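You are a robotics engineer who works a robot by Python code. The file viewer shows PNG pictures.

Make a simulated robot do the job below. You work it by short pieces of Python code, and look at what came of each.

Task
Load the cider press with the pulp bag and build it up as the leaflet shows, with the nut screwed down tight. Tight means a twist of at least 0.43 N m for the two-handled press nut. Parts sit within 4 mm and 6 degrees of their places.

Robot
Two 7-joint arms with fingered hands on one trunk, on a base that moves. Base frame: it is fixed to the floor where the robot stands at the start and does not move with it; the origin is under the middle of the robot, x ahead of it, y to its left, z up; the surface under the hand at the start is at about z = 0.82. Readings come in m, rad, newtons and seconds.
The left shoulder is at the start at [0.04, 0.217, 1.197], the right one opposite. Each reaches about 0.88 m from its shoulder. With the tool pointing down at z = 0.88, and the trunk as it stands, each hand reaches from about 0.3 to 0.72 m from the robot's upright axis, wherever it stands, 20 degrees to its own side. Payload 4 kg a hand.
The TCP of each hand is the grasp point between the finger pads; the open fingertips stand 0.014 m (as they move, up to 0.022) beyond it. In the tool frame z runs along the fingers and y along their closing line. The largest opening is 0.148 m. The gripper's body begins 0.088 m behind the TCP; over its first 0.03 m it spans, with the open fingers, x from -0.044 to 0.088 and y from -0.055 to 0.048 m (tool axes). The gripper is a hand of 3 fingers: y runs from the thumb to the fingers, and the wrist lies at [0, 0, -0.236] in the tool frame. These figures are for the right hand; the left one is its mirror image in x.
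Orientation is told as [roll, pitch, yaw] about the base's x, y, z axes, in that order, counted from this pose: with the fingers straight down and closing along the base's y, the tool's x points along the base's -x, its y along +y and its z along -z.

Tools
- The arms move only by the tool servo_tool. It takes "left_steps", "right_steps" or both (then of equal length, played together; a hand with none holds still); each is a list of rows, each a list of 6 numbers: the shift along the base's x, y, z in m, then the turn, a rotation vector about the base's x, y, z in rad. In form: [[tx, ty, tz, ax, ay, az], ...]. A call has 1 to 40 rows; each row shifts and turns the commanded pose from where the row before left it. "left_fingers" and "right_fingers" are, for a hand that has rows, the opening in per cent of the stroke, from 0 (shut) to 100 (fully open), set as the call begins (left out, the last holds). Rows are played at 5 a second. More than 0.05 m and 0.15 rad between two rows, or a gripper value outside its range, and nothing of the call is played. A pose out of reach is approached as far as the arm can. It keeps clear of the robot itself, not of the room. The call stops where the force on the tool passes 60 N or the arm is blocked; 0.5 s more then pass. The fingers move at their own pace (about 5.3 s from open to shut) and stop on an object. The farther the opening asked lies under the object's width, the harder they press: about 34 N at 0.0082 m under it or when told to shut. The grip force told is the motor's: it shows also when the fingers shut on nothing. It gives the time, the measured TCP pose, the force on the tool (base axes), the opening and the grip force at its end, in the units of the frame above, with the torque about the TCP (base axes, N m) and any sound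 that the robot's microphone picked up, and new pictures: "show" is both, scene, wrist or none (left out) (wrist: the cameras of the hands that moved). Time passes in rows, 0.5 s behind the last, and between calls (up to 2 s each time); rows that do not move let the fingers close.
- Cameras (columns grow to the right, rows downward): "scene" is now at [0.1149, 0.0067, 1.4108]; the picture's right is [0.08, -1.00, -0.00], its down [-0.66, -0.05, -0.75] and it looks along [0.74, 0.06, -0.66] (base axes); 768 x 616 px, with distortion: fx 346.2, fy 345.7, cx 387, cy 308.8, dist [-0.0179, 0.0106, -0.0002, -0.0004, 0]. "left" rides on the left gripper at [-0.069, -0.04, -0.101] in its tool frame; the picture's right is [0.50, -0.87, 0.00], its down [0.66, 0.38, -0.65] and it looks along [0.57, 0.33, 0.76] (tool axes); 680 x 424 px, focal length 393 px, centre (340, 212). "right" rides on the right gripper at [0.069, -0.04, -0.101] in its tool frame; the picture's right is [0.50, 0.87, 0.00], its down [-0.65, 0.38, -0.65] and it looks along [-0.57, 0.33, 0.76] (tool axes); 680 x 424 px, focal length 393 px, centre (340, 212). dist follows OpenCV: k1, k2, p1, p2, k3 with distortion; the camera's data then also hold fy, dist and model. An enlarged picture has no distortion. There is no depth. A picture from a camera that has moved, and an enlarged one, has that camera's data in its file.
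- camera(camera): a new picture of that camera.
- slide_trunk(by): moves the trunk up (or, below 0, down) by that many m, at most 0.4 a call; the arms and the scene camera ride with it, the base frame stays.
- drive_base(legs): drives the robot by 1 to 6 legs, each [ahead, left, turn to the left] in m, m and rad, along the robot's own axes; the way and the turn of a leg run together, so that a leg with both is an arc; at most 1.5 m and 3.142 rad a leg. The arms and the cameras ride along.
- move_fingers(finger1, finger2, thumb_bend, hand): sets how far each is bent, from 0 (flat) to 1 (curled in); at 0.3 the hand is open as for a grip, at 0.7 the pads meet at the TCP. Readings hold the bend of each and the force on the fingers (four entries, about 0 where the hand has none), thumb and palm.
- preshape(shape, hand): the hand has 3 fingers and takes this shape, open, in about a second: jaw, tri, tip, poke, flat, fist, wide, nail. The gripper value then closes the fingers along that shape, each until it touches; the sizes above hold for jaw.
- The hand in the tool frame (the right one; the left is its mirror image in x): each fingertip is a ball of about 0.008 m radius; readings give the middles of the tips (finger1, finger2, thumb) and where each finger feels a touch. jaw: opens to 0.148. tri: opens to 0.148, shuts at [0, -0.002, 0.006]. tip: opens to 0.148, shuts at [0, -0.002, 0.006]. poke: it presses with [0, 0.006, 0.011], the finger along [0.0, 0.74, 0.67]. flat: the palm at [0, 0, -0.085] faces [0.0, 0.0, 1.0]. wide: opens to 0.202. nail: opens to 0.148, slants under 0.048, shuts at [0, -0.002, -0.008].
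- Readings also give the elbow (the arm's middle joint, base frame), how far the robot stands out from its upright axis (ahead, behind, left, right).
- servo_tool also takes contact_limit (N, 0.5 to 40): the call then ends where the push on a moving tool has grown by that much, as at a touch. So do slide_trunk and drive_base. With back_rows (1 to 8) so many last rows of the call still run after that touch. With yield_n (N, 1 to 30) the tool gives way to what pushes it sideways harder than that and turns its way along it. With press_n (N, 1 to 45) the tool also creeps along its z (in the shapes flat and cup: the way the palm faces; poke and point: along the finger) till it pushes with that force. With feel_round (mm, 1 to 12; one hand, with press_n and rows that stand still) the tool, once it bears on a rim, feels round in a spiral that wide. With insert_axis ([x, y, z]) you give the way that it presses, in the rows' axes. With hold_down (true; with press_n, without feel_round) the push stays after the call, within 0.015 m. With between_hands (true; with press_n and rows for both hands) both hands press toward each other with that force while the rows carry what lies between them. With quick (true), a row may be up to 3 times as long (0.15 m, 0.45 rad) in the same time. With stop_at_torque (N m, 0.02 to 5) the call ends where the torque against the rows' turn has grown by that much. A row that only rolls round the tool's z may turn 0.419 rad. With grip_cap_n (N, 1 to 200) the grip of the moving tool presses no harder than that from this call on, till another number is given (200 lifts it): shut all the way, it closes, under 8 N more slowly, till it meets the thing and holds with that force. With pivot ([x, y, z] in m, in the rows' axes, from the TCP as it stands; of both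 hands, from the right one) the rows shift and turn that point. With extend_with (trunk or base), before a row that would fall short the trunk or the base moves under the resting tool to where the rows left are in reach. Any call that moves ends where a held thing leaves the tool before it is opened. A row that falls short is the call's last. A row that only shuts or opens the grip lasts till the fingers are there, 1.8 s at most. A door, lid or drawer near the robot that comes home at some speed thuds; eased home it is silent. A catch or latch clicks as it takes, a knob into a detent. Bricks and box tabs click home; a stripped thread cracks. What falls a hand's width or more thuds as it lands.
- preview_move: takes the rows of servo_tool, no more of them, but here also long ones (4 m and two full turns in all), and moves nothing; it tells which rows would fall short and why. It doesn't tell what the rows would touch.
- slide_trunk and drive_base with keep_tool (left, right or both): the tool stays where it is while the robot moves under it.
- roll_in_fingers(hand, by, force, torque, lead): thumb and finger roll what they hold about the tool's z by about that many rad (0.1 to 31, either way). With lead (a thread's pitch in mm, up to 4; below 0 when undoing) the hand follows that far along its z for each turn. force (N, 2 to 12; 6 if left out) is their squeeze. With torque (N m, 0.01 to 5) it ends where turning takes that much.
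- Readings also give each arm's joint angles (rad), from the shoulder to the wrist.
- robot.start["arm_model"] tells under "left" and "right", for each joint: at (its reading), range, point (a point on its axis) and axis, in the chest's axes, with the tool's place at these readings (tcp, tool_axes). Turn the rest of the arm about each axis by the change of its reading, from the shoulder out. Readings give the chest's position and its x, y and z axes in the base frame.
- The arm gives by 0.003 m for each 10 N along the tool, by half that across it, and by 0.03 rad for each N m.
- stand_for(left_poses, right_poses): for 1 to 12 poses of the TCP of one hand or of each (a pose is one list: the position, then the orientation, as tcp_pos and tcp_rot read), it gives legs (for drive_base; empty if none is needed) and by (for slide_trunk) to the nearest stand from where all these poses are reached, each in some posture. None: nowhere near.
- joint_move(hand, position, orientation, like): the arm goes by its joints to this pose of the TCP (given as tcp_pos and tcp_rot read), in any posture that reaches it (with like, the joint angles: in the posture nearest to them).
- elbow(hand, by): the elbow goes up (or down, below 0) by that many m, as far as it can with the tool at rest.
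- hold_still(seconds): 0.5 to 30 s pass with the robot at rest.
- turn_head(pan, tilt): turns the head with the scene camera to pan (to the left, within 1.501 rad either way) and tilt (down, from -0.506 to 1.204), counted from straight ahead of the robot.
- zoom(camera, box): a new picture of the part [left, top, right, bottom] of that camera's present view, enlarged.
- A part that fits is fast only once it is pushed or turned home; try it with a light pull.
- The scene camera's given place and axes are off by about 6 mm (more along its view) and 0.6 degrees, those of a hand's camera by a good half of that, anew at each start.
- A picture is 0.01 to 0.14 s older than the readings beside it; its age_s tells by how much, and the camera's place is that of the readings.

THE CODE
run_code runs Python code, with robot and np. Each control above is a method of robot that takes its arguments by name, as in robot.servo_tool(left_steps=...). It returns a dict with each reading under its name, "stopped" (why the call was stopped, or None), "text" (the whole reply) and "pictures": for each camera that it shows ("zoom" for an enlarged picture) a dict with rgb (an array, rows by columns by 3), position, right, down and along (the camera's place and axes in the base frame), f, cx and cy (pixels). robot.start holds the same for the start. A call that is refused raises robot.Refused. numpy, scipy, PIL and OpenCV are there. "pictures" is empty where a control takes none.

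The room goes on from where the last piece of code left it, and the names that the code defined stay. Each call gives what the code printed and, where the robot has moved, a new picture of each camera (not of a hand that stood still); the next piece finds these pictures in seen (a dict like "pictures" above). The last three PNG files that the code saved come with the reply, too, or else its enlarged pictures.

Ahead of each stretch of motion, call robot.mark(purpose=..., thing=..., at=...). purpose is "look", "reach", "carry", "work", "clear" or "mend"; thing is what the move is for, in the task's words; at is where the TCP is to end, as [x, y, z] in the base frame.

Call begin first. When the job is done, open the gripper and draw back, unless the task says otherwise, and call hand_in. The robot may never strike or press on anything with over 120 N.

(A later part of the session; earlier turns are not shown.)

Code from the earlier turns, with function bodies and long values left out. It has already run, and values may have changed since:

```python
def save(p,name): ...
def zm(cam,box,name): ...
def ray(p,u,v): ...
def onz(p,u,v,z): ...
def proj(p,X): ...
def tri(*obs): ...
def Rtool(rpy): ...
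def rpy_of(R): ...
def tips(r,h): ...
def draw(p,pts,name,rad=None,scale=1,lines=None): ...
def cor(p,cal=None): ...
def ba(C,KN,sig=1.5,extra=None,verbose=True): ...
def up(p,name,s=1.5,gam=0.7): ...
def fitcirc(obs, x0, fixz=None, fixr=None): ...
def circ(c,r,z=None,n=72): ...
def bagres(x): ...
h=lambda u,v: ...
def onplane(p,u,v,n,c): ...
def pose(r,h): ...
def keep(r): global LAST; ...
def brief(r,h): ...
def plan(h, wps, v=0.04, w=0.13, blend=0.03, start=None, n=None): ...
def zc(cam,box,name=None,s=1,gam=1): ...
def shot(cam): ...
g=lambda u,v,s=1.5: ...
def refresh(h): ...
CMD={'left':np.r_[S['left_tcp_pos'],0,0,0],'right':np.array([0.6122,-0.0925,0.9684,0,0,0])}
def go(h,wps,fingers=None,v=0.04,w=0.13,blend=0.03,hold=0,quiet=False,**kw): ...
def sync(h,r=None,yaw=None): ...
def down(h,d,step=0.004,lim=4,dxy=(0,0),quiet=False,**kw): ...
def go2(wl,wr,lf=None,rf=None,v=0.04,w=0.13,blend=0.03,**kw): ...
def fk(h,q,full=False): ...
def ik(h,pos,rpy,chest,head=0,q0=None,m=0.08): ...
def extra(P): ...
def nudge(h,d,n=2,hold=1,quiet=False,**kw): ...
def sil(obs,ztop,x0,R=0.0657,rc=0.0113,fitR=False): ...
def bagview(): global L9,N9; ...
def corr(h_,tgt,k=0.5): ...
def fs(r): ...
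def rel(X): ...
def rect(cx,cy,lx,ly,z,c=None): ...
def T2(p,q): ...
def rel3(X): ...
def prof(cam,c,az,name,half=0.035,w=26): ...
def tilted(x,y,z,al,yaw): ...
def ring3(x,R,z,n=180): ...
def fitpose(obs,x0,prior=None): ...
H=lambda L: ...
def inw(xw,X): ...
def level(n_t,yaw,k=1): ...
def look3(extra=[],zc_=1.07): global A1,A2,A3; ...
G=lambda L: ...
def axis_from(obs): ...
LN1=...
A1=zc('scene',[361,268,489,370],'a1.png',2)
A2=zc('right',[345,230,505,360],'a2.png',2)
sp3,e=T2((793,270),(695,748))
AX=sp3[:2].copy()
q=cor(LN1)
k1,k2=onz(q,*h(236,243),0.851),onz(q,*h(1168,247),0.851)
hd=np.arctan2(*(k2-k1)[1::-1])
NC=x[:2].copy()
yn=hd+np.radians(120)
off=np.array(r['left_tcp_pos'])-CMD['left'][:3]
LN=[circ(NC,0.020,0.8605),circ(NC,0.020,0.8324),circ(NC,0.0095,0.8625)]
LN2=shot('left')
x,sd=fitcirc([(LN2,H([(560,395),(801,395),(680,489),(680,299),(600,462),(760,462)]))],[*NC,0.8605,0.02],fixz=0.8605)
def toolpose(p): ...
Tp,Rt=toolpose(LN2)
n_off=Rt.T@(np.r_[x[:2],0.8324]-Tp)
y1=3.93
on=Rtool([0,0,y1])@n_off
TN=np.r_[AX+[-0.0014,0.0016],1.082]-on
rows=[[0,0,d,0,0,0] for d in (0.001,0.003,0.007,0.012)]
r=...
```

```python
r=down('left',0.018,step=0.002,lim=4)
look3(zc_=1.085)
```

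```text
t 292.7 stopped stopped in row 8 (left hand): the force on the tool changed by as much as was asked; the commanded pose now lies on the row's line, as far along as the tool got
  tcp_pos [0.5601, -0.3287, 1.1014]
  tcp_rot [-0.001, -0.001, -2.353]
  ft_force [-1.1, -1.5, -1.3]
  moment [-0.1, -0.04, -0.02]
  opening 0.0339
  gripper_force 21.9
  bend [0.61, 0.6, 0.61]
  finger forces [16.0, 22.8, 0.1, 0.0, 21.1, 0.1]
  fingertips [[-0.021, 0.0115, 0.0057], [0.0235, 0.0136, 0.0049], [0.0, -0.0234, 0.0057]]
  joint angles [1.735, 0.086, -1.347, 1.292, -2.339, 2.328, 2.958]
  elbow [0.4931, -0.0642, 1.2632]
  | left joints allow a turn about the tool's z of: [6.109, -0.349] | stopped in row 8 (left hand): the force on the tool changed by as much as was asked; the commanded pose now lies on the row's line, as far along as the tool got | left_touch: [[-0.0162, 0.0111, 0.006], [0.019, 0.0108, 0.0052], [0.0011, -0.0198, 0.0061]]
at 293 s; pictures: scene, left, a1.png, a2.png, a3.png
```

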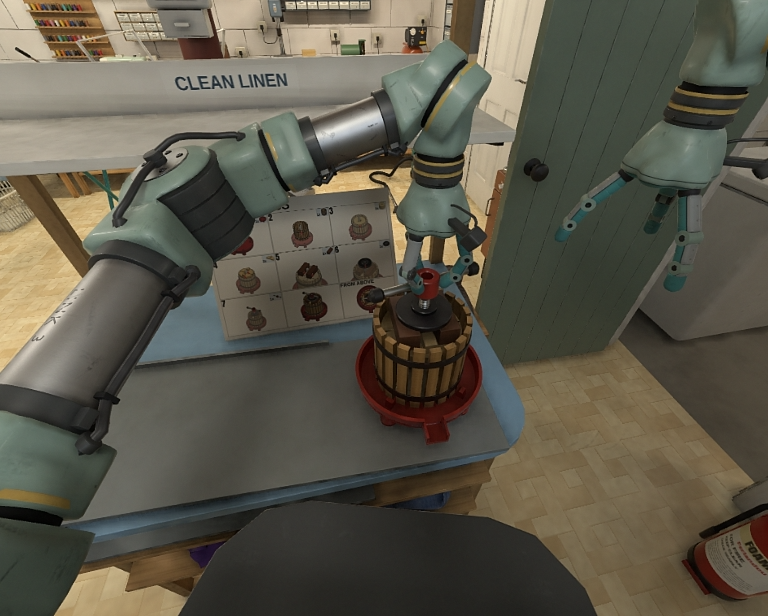

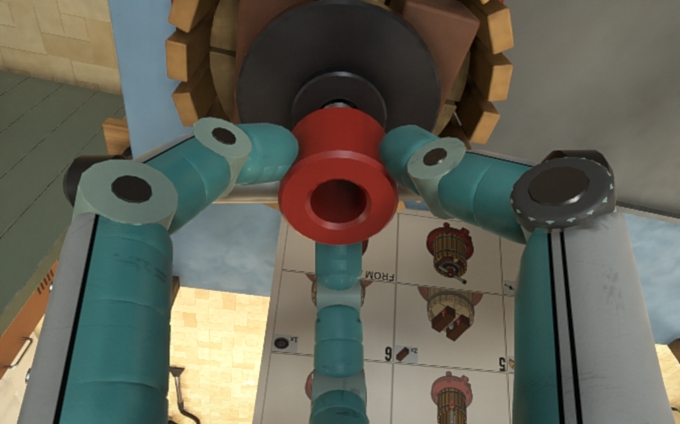

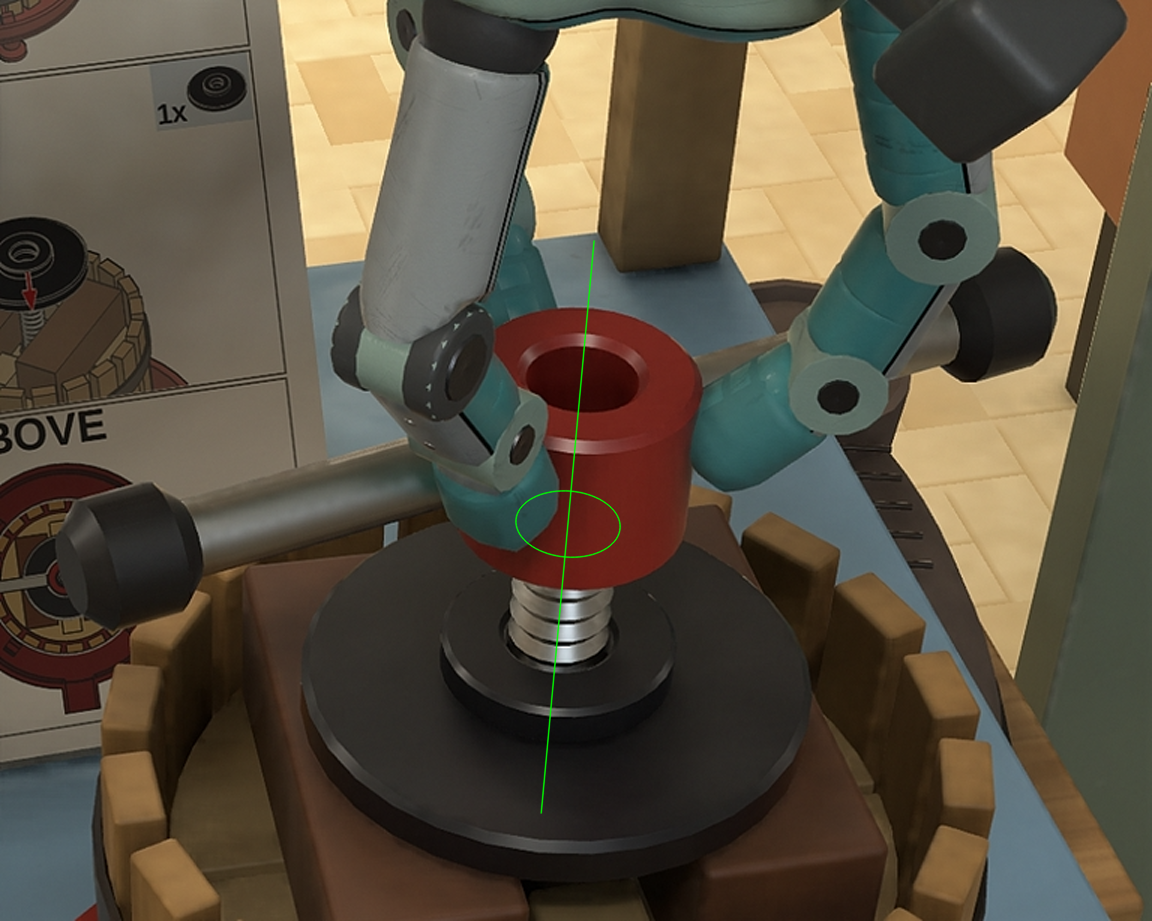

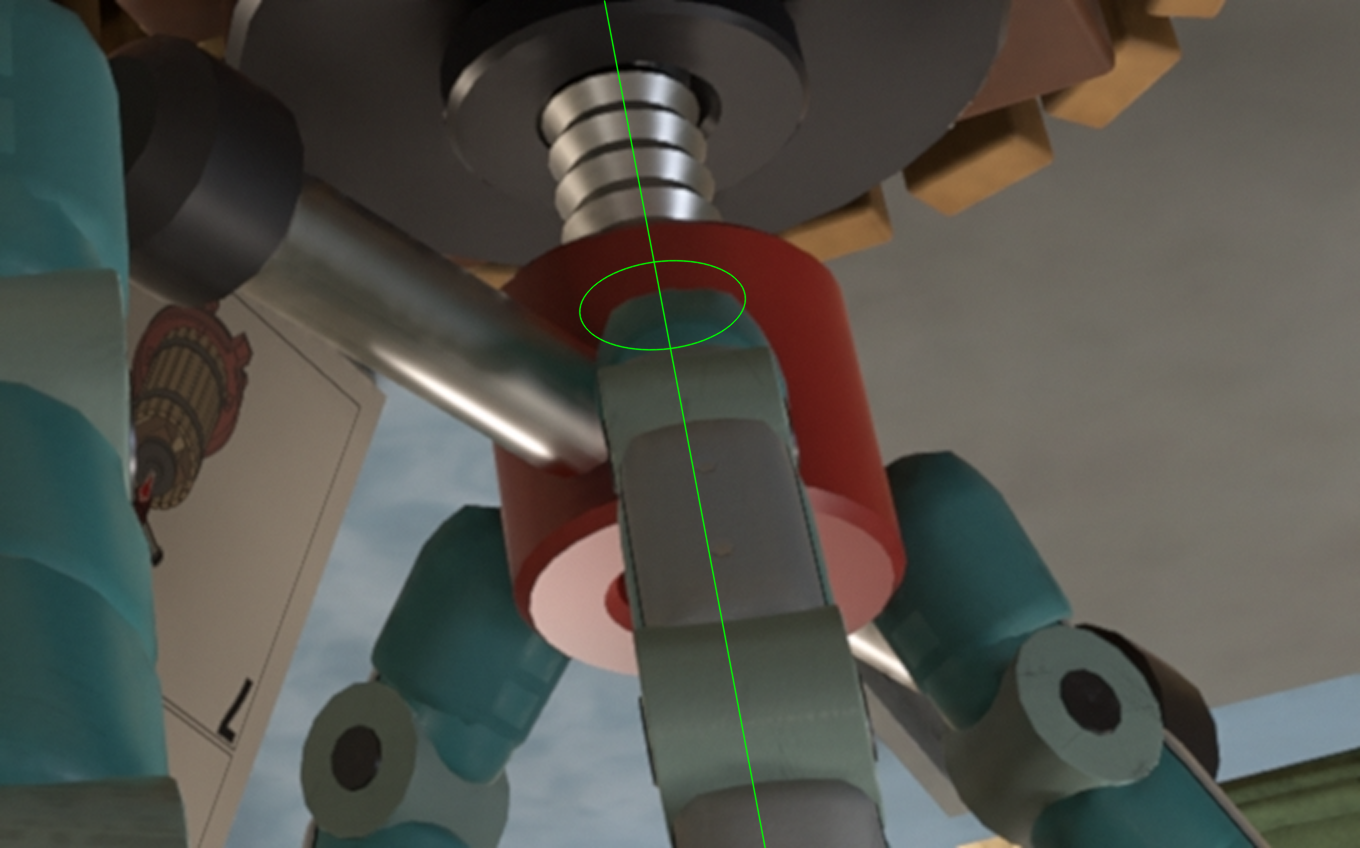

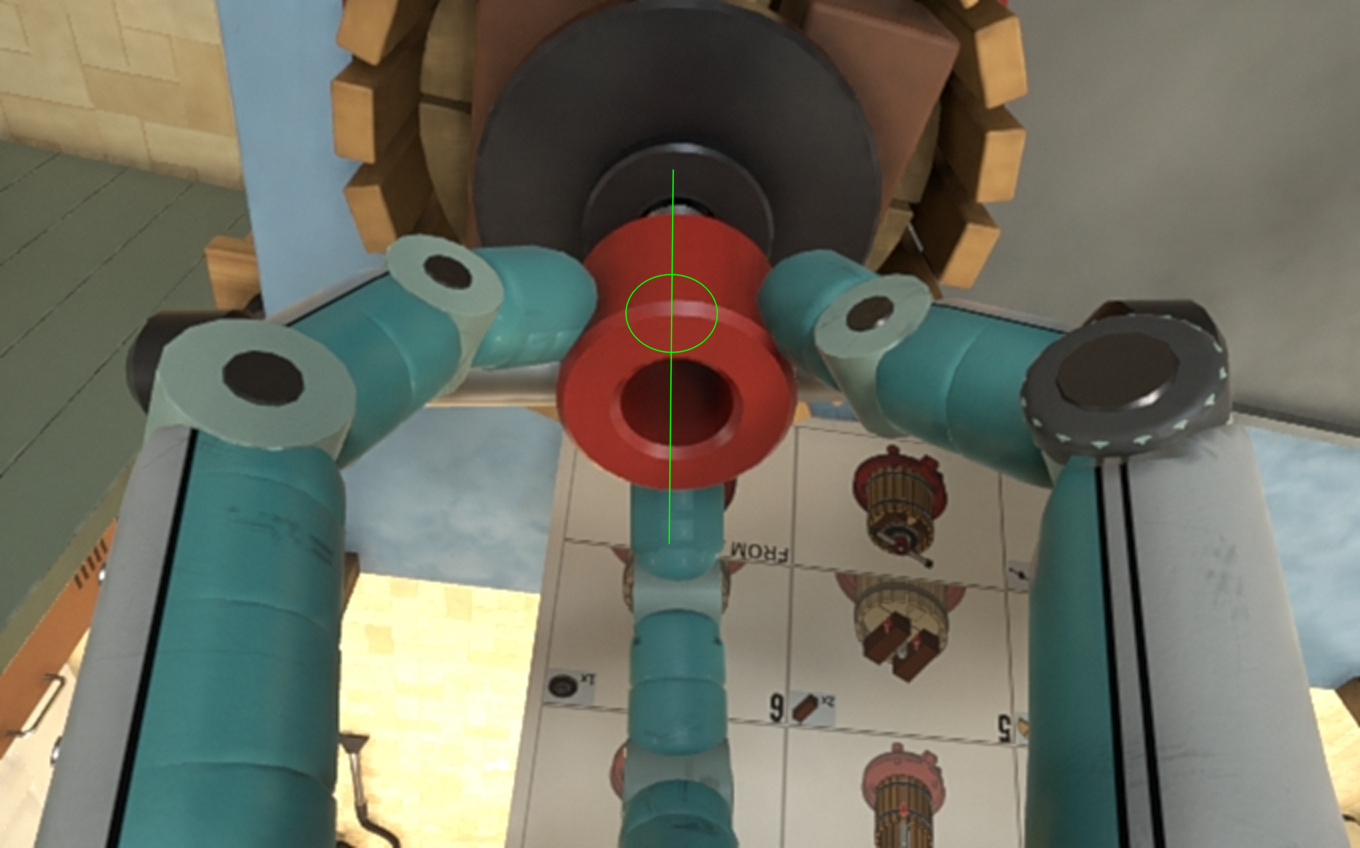

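```python
robot.mark(purpose='work',thing='press nut',at=[0.561,-0.328,1.096])
def piv(): 
    o=Rtool([0,0,CMD['left'][5]])@n_off; return [float(o[0]),float(o[1]),0.]
print(CMD['left'],piv())
rows=[[0,0,0,0,0,-0.07]]+[[0,0,0,0,0,-0.148]]*19
r=keep(robot.servo_tool(left_steps=rows,pivot=piv(),press_n=3,stop_at_torque=0.25)); 
sync('left',yaw=CMD['left'][5]-(2.9 if not r['stopped'] else 1)); brief(r,'left'); print(CMD['left'])
look3(zc_=1.085)
```

```text
[ 0.5601 -0.3287  1.1014 -0.001  -0.001   3.9302] [0.0010896584466565287, 0.0014925910852617915, 0.0]
t 297.4 stopped None
  tcp_pos [0.5622, -0.3282, 1.0986]
  tcp_rot [0.001, -0.003, 1.047]
  ft_force [1.5, -5.5, -2.1]
  moment [-0.03, -0.13, 0.08]
  opening 0.0348
  gripper_force 21.7
  bend [0.62, 0.61, 0.61]
  finger forces [15.1, 20.5, 0.1, 0.0, 23.8, 0.1]
  fingertips [[-0.0211, 0.0115, 0.006], [0.0219, 0.0122, 0.0049], [-0.0001, -0.025, 0.0065]]
  joint angles [1.913, 0.101, -1.663, 1.295, -1.876, 1.965, 0.236]
  elbow [0.4839, -0.0543, 1.3165]
  | left joints allow a turn about the tool's z of: [3.142, -3.142] | left_touch: [[-0.0163, 0.009, 0.006], [0.02, 0.009, 0.0051], [-0.0008, -0.0208, 0.0064]]
[ 0.5622 -0.3282  1.0986  0.001  -0.003   1.047 ]
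at 297 s; pictures: scene, left, a1.png, a2.png, a3.png
```

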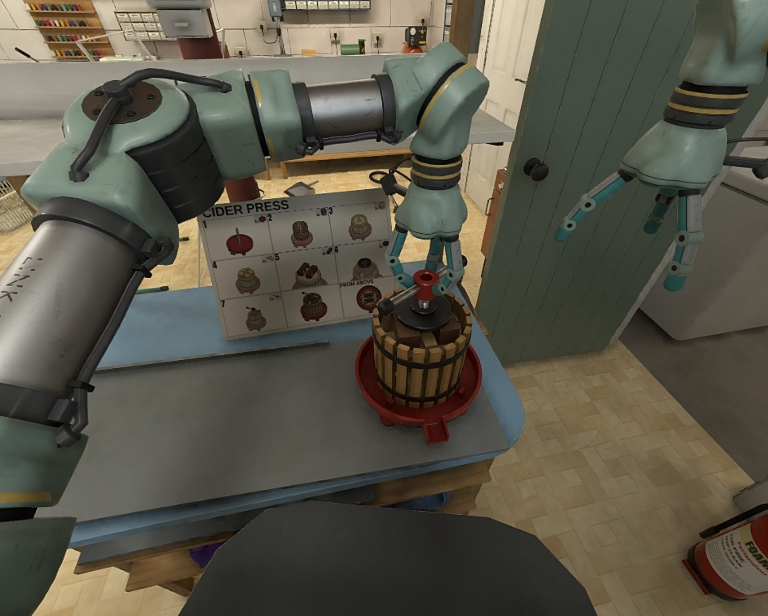

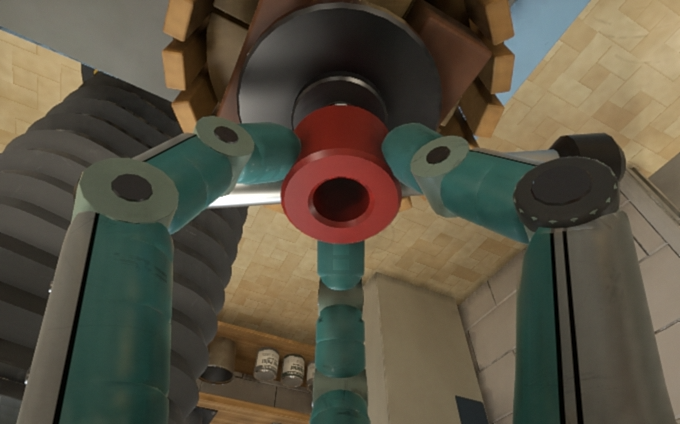

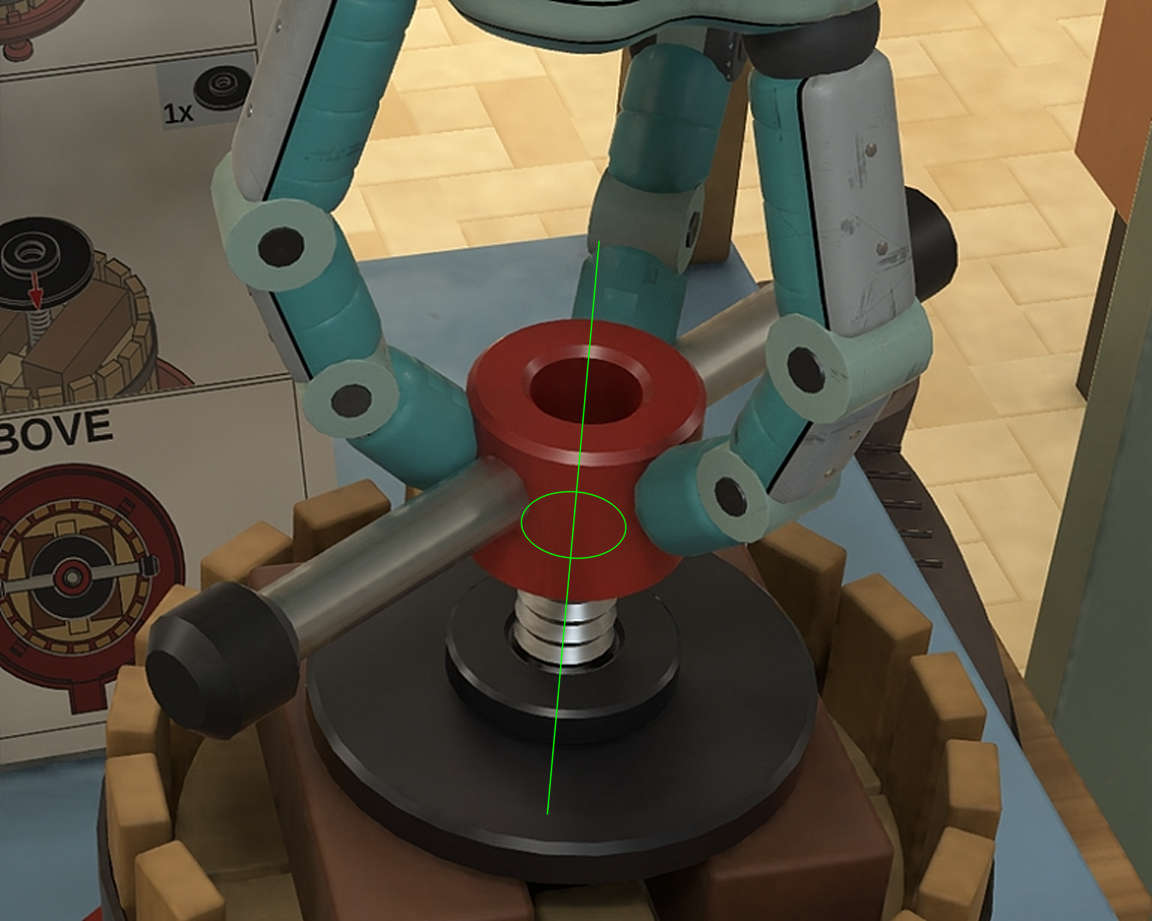

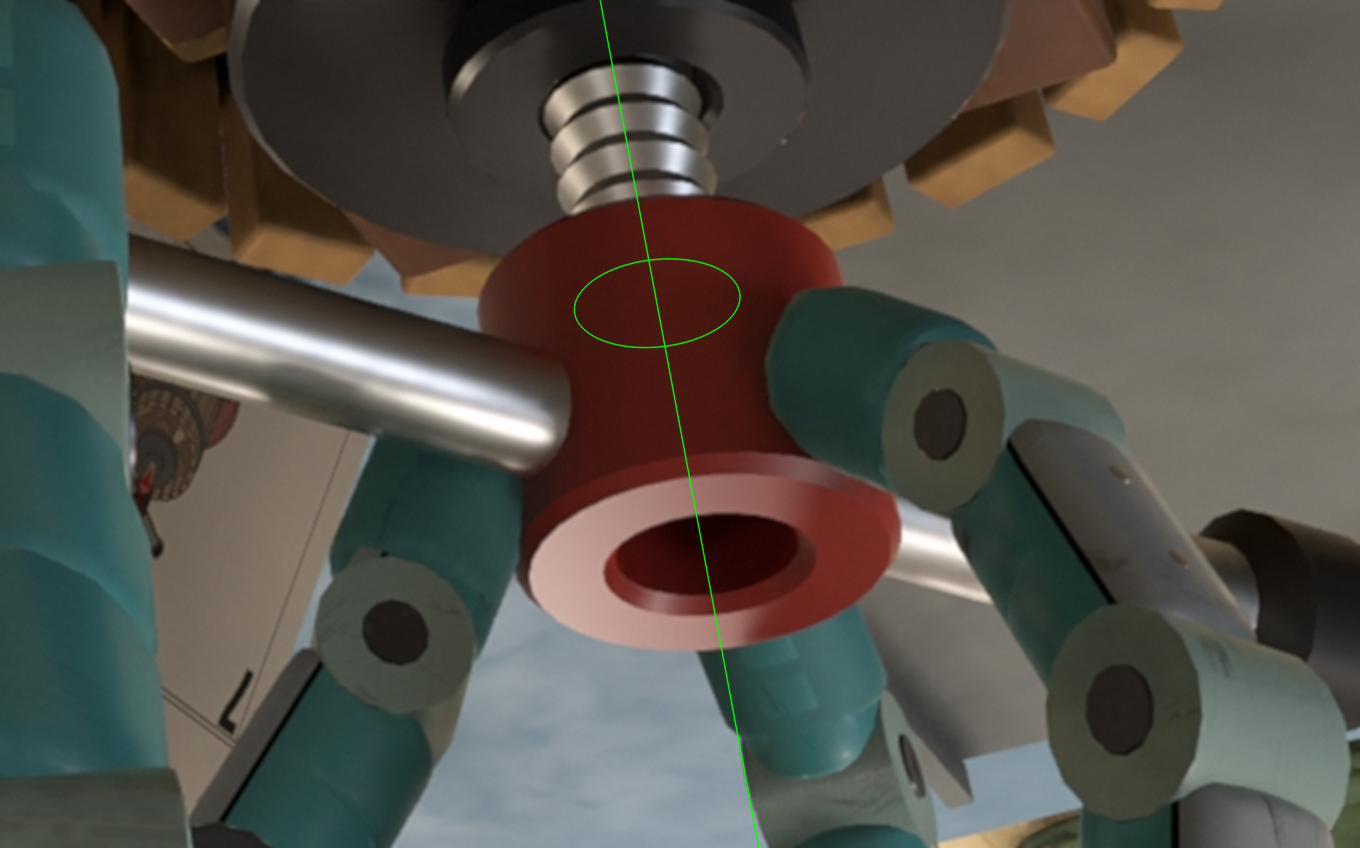

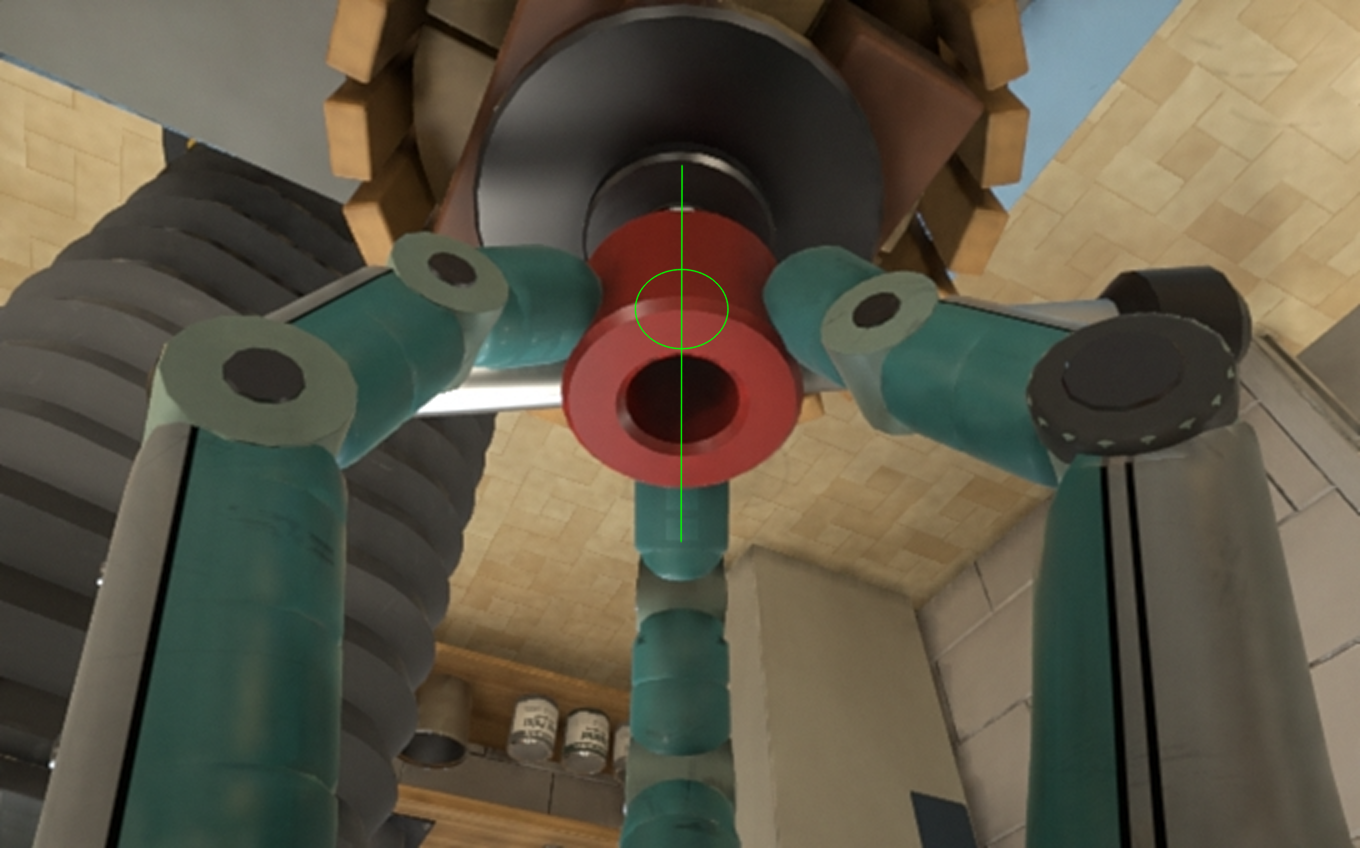

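```python
rows=[[-0.0003,-0.002,0,0,0,-0.08],[-0.0002,-0.0016,0,0,0,-0.14]]+[[0,0,0,0,0,-0.27]]*10+[[0,0,0,0,0,-0.14]]
r=keep(robot.servo_tool(left_steps=rows,press_n=3,stop_at_torque=0.25)); 
sync('left',yaw=CMD['left'][5]-(3.06 if not r['stopped'] else 1)); brief(r,'left'); print(CMD['left'])
look3(zc_=1.085)
```

```text
t 300.6 stopped None
  tcp_pos [0.5615, -0.3286, 1.0956]
  tcp_rot [-0.002, 0.001, -2.011]
  ft_force [-1.0, 0.1, -0.7]
  moment [-0.03, 0.11, 0.07]
  opening 0.0351
  gripper_force 21.8
  bend [0.61, 0.61, 0.61]
  finger forces [16.0, 22.3, 0.1, 0.0, 24.4, 0.0]
  fingertips [[-0.0211, 0.0115, 0.006], [0.0216, 0.0123, 0.0052], [-0.0003, -0.0245, 0.0061]]
  joint angles [1.997, 0.079, -1.822, 1.286, -1.672, 1.81, -2.791]
  elbow [0.4726, -0.0569, 1.3401]
  | left joints allow a turn about the tool's z of: [0.175, -5.934] | left_touch: [[-0.0164, 0.0102, 0.0066], [0.0174, 0.0086, 0.0052], [0.0004, -0.02, 0.0061]]
[ 0.5615 -0.3286  1.0956 -0.002   0.001  -2.011 ]
at 301 s; pictures: scene, left, a1.png, a2.png, a3.png
```

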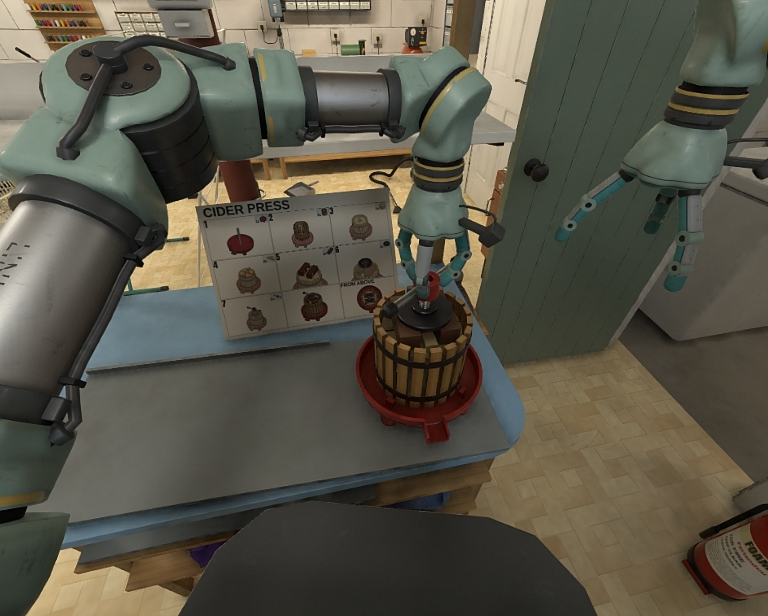

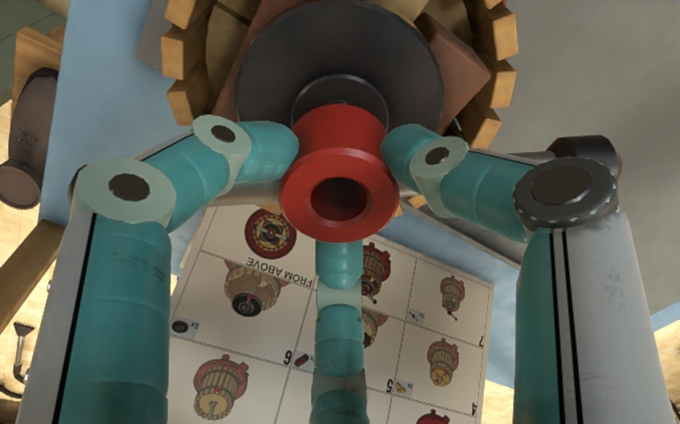

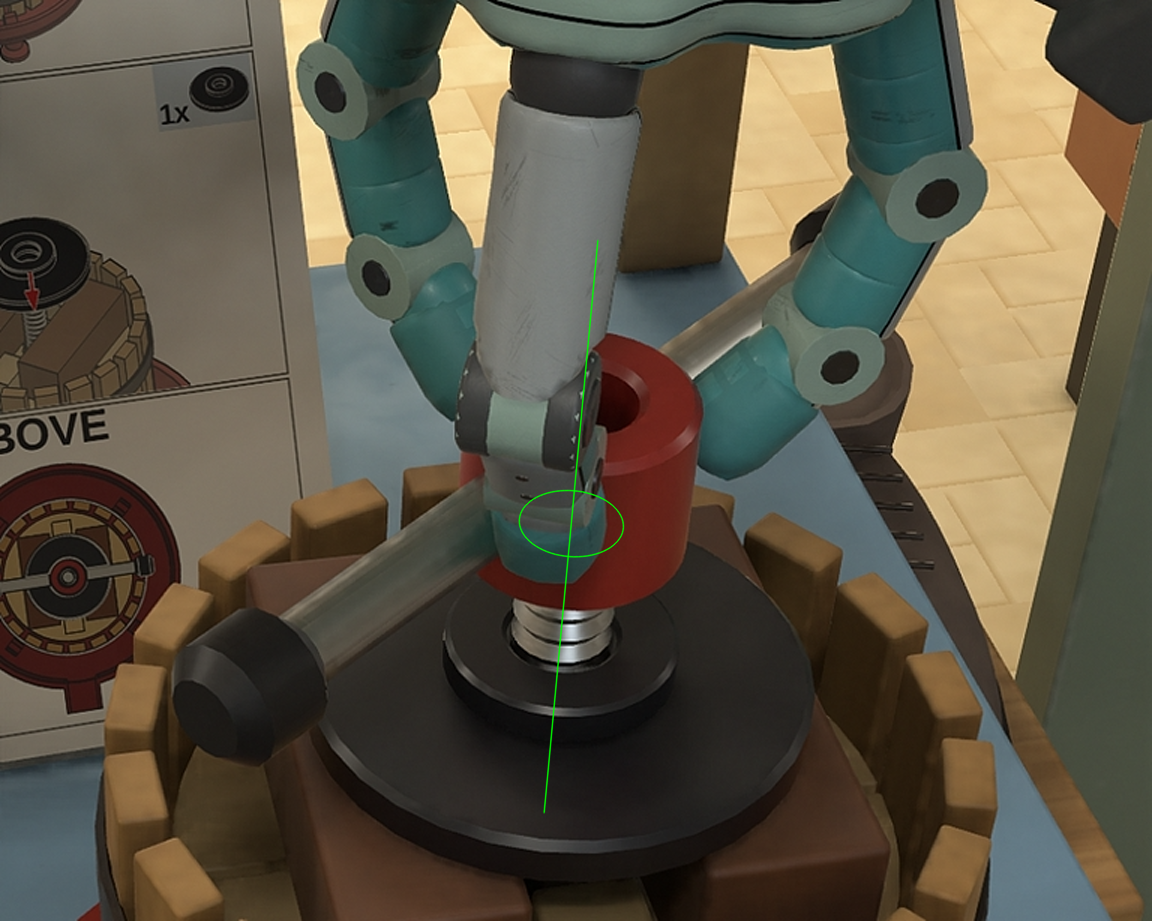

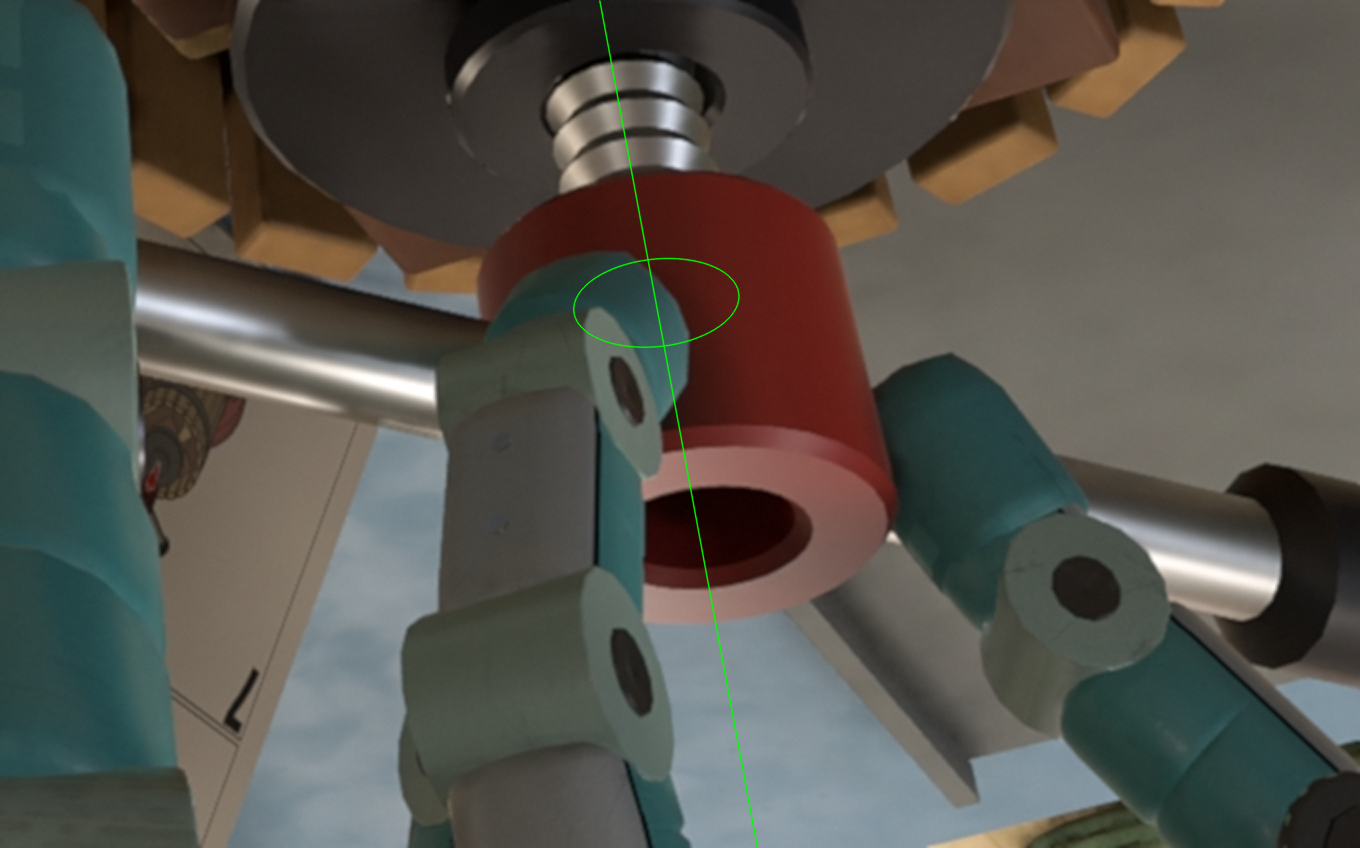

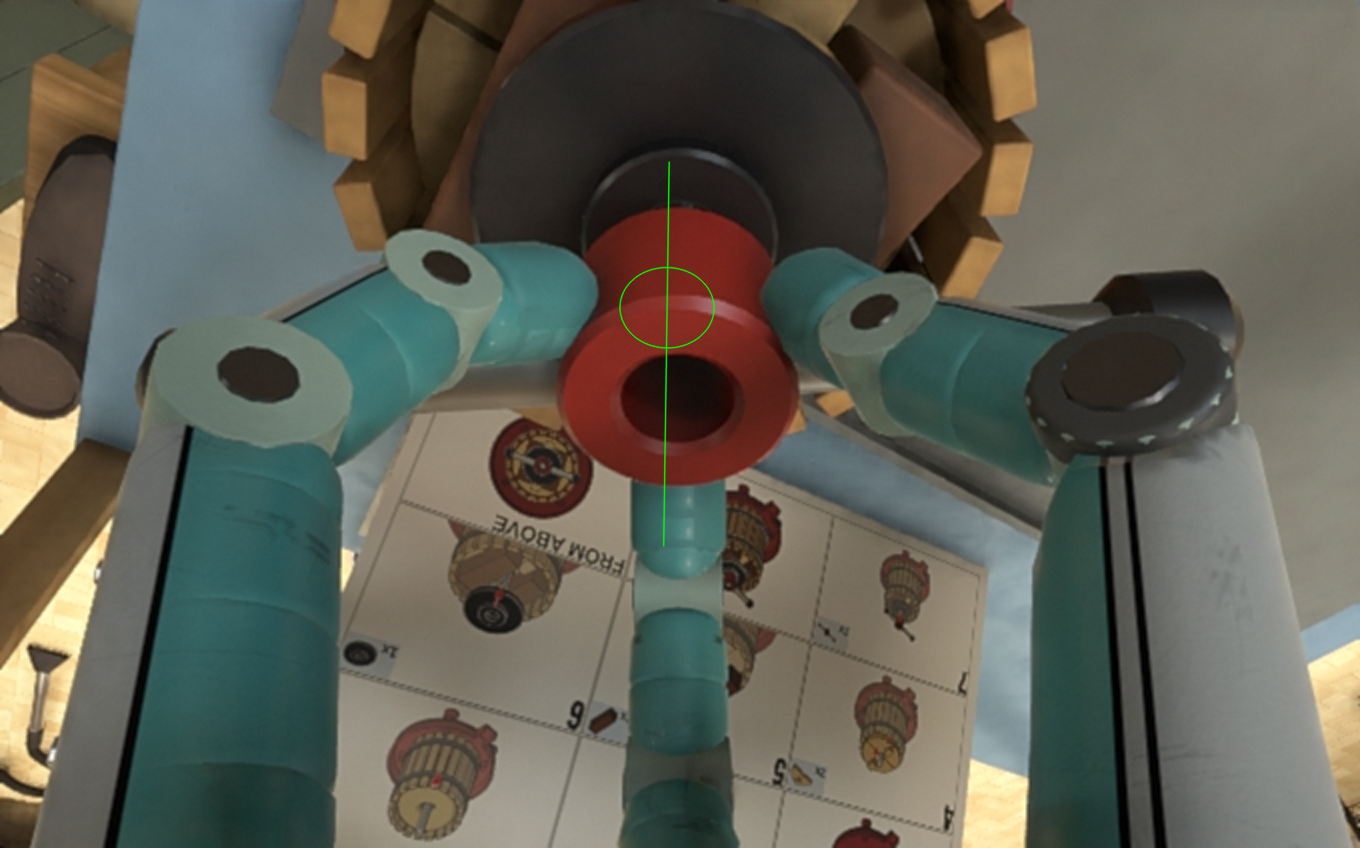

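```python
CX=np.array([0.5614,-0.3287]); RC=0.064; yc=-1.85; PITCH=0.005
def crank_rows(th0,z0,dths):
    P=[np.r_[CX+RC*np.array([np.cos(th0),np.sin(th0)]),z0]]; th=th0
    for d in dths:
        th-=d; P.append(np.r_[CX+RC*np.array([np.cos(th),np.sin(th)]),z0-(th0-th)/(2*np.pi)*PITCH])
    P=np.array(P); return [[*map(float,d),0,0,0] for d in np.diff(P,axis=0)],th,P[-1]
th=np.radians(182); S0=np.r_[CX+RC*np.array([np.cos(th),np.sin(th)]),1.091]
rows0=[[0]*6,[0]*6,[0,0,0.002,0,0,0],[0,0,0.007,0,0,0],[0,0,0.010,0,0,0],[0,0,0.007,0,0,0]]
dths=[0.1,0.15,0.2,0.2,0.25]+[0.3]*18+[0.2,0.1]
pv=robot.preview_move(left_steps=[[0,0,0.026,0,0,0],[*(S0[:2]-CMD['left'][:2]),0,0,0,yc-CMD['left'][5]],[0,0,-0.03,0,0,0]]+crank_rows(th,S0[2],dths)[0]); print(pv['text'])
r=keep(robot.servo_tool(left_steps=rows0,left_fingers=23)); CMD['left']+=np.sum(rows0,0); brief(r,'left')
if not r['stopped']:
    r=go('left',[[*S0[:2],1.122,yc],[*S0,yc]],fingers=0,v=0.009,blend=0.006,grip_cap_n=10)
look3(zc_=1.085)
```

```text
every row is in reach
left fingertips at the last pose, as now bent (base frame): [[0.505, -0.335, 1.081], [0.519, -0.294, 1.082], [0.477, -0.305, 1.081]]
t 302.9 stopped None
  tcp_pos [0.5613, -0.3305, 1.121]
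  tcp_rot [-0.002, -0.001, -2.012]
  ft_force [-0.9, 0.9, 0.6]
  moment [0.0, 0.01, 0.01]
  opening 0.0458
  gripper_force 0.1
  bend [0.58, 0.57, 0.57]
  finger forces [0.0, 0.0, 0.0, 0.0, 0.0, 0.0]
  fingertips [[-0.0265, 0.0155, 0.0063], [0.0273, 0.0152, 0.0057], [0.0, -0.0308, 0.0056]]
  joint angles [2.039, 0.068, -1.82, 1.246, -1.651, 1.855, -2.841]
  elbow [0.4643, -0.0654, 1.3558]
  | left joints allow a turn about the tool's z of: [0.0, -5.934]
t 306.1 stopped None
  tcp_pos [0.4963, -0.3316, 1.0925]
  tcp_rot [-0.003, 0.004, -1.857]
  ft_force [-0.5, -0.1, -0.1]
  moment [-0.01, -0.02, 0.0]
  opening 0.0
  gripper_force 2.9
  bend [0.7, 0.7, 0.7]
  finger forces [0.1, 0.0, 0.0, 0.0, 0.0, 0.0]
  fingertips [[-0.007, 0.004, 0.0059], [0.0062, 0.0041, 0.0076], [0.0004, -0.0076, 0.0058]]
  joint angles [2.011, 0.106, -1.756, 1.545, -1.676, 1.759, -2.377]
  elbow [0.4719, -0.0488, 1.3468]
  | left joints allow a turn about the tool's z of: [0.524, -5.934]
  cmd [ 0.4974 -0.3309  1.091   0.      0.     -1.85  ]
at 306 s; pictures: scene, left, a1.png, a2.png, a3.png
```

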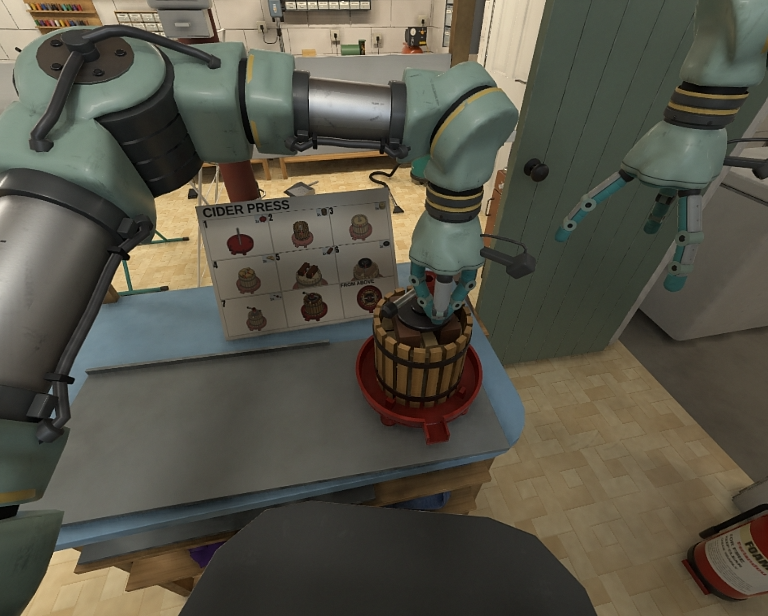

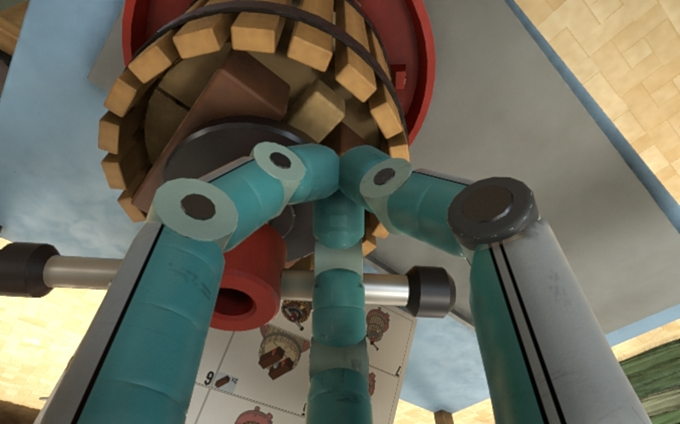

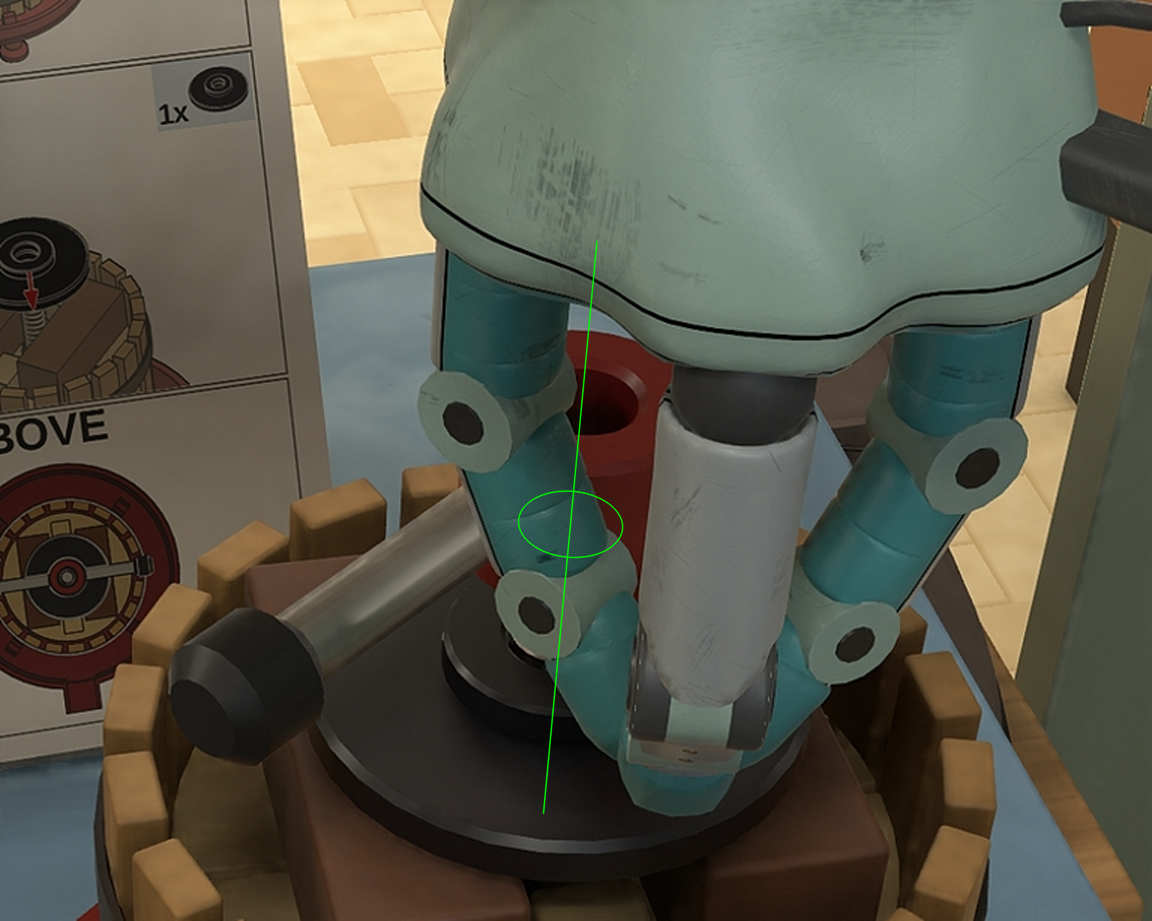

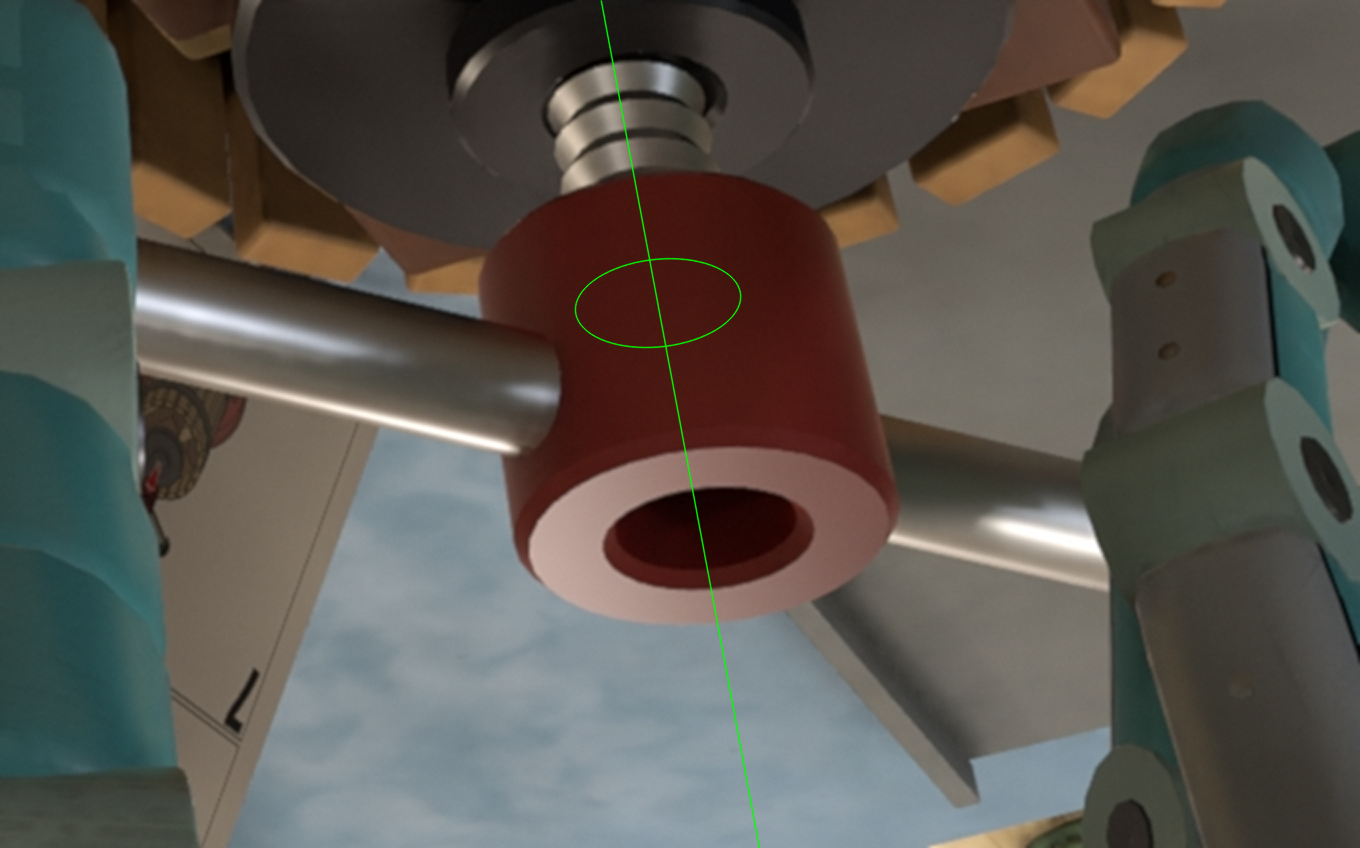

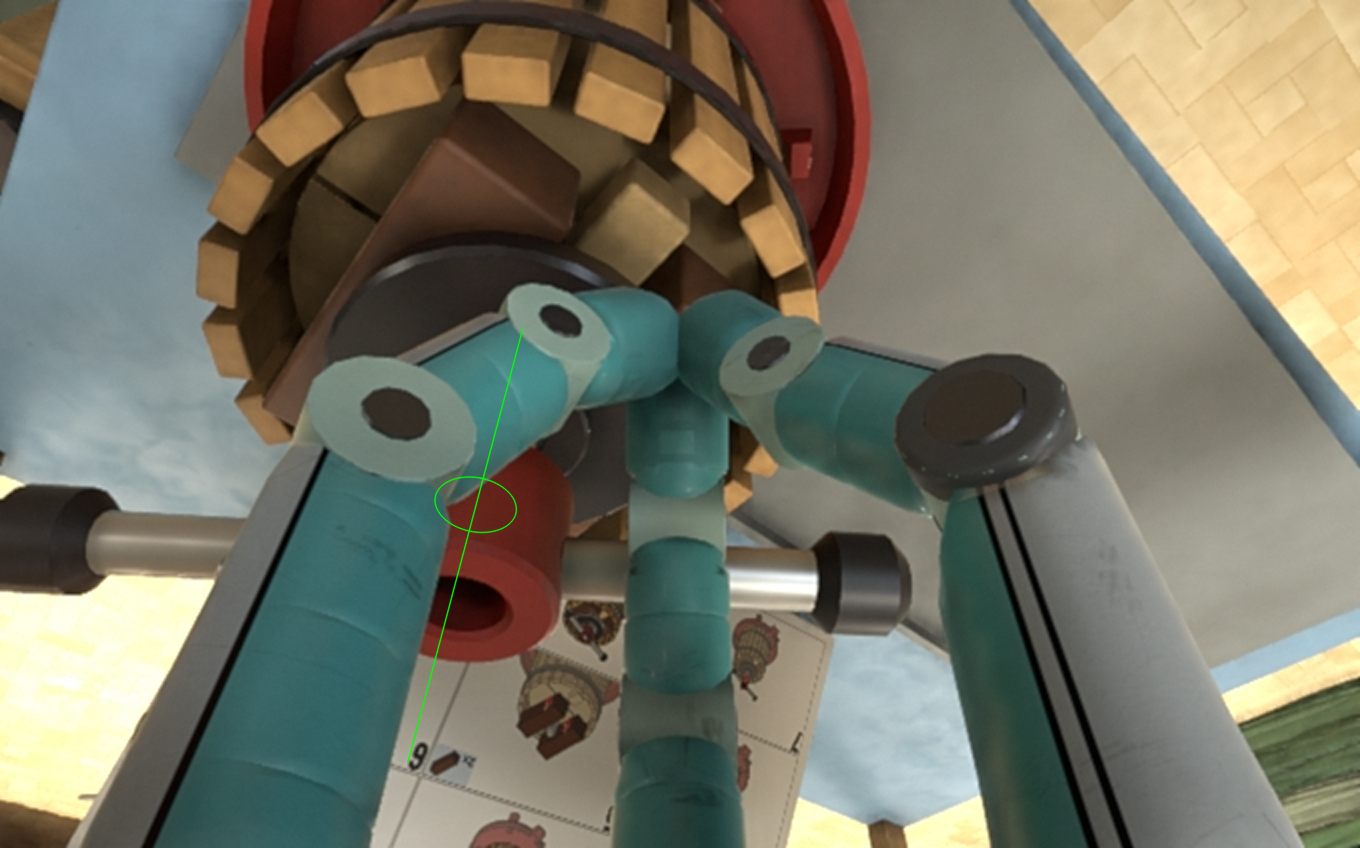

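```python
dths=[0.1,0.15,0.15,0.15,0.2,0.25]+[0.3]*22+[0.25,0.15,0.06]
rows,th2,E=crank_rows(th,CMD['left'][2],dths)
robot.mark(purpose='work',thing='press nut',at=[float(x) for x in E])
r=keep(robot.servo_tool(left_steps=rows)); brief(r,'left')
if not r['stopped']: CMD['left'][:3]=E; th=th2
print(np.degrees(th),CMD['left'])
look3(zc_=1.075)
```

```text
t 312.7 stopped None
  tcp_pos [0.5718, -0.2667, 1.0863]
  tcp_rot [0.001, 0.002, -1.852]
  ft_force [-2.3, 0.9, 1.0]
  moment [-0.04, -0.01, -0.05]
  opening 0.0
  gripper_force 2.8
  bend [0.7, 0.7, 0.7]
  finger forces [1.5, 0.0, 0.1, 0.0, 0.1, 0.1]
  fingertips [[-0.0069, 0.0023, 0.0061], [0.0062, 0.0025, 0.0059], [0.0002, -0.0093, 0.0062]]
  joint angles [1.998, 0.25, -1.84, 1.461, -1.695, 1.773, -2.616]
  elbow [0.4795, 0.0027, 1.34]
  | left joints allow a turn about the tool's z of: [0.349, -6.109] | left_touch: [[-0.0236, 0.0151, -0.0014], -, -]
-279.80398287544347 [ 0.5723 -0.2656  1.0846  0.      0.     -1.85  ]
at 313 s; pictures: scene, left, a1.png, a2.png, a3.png
```

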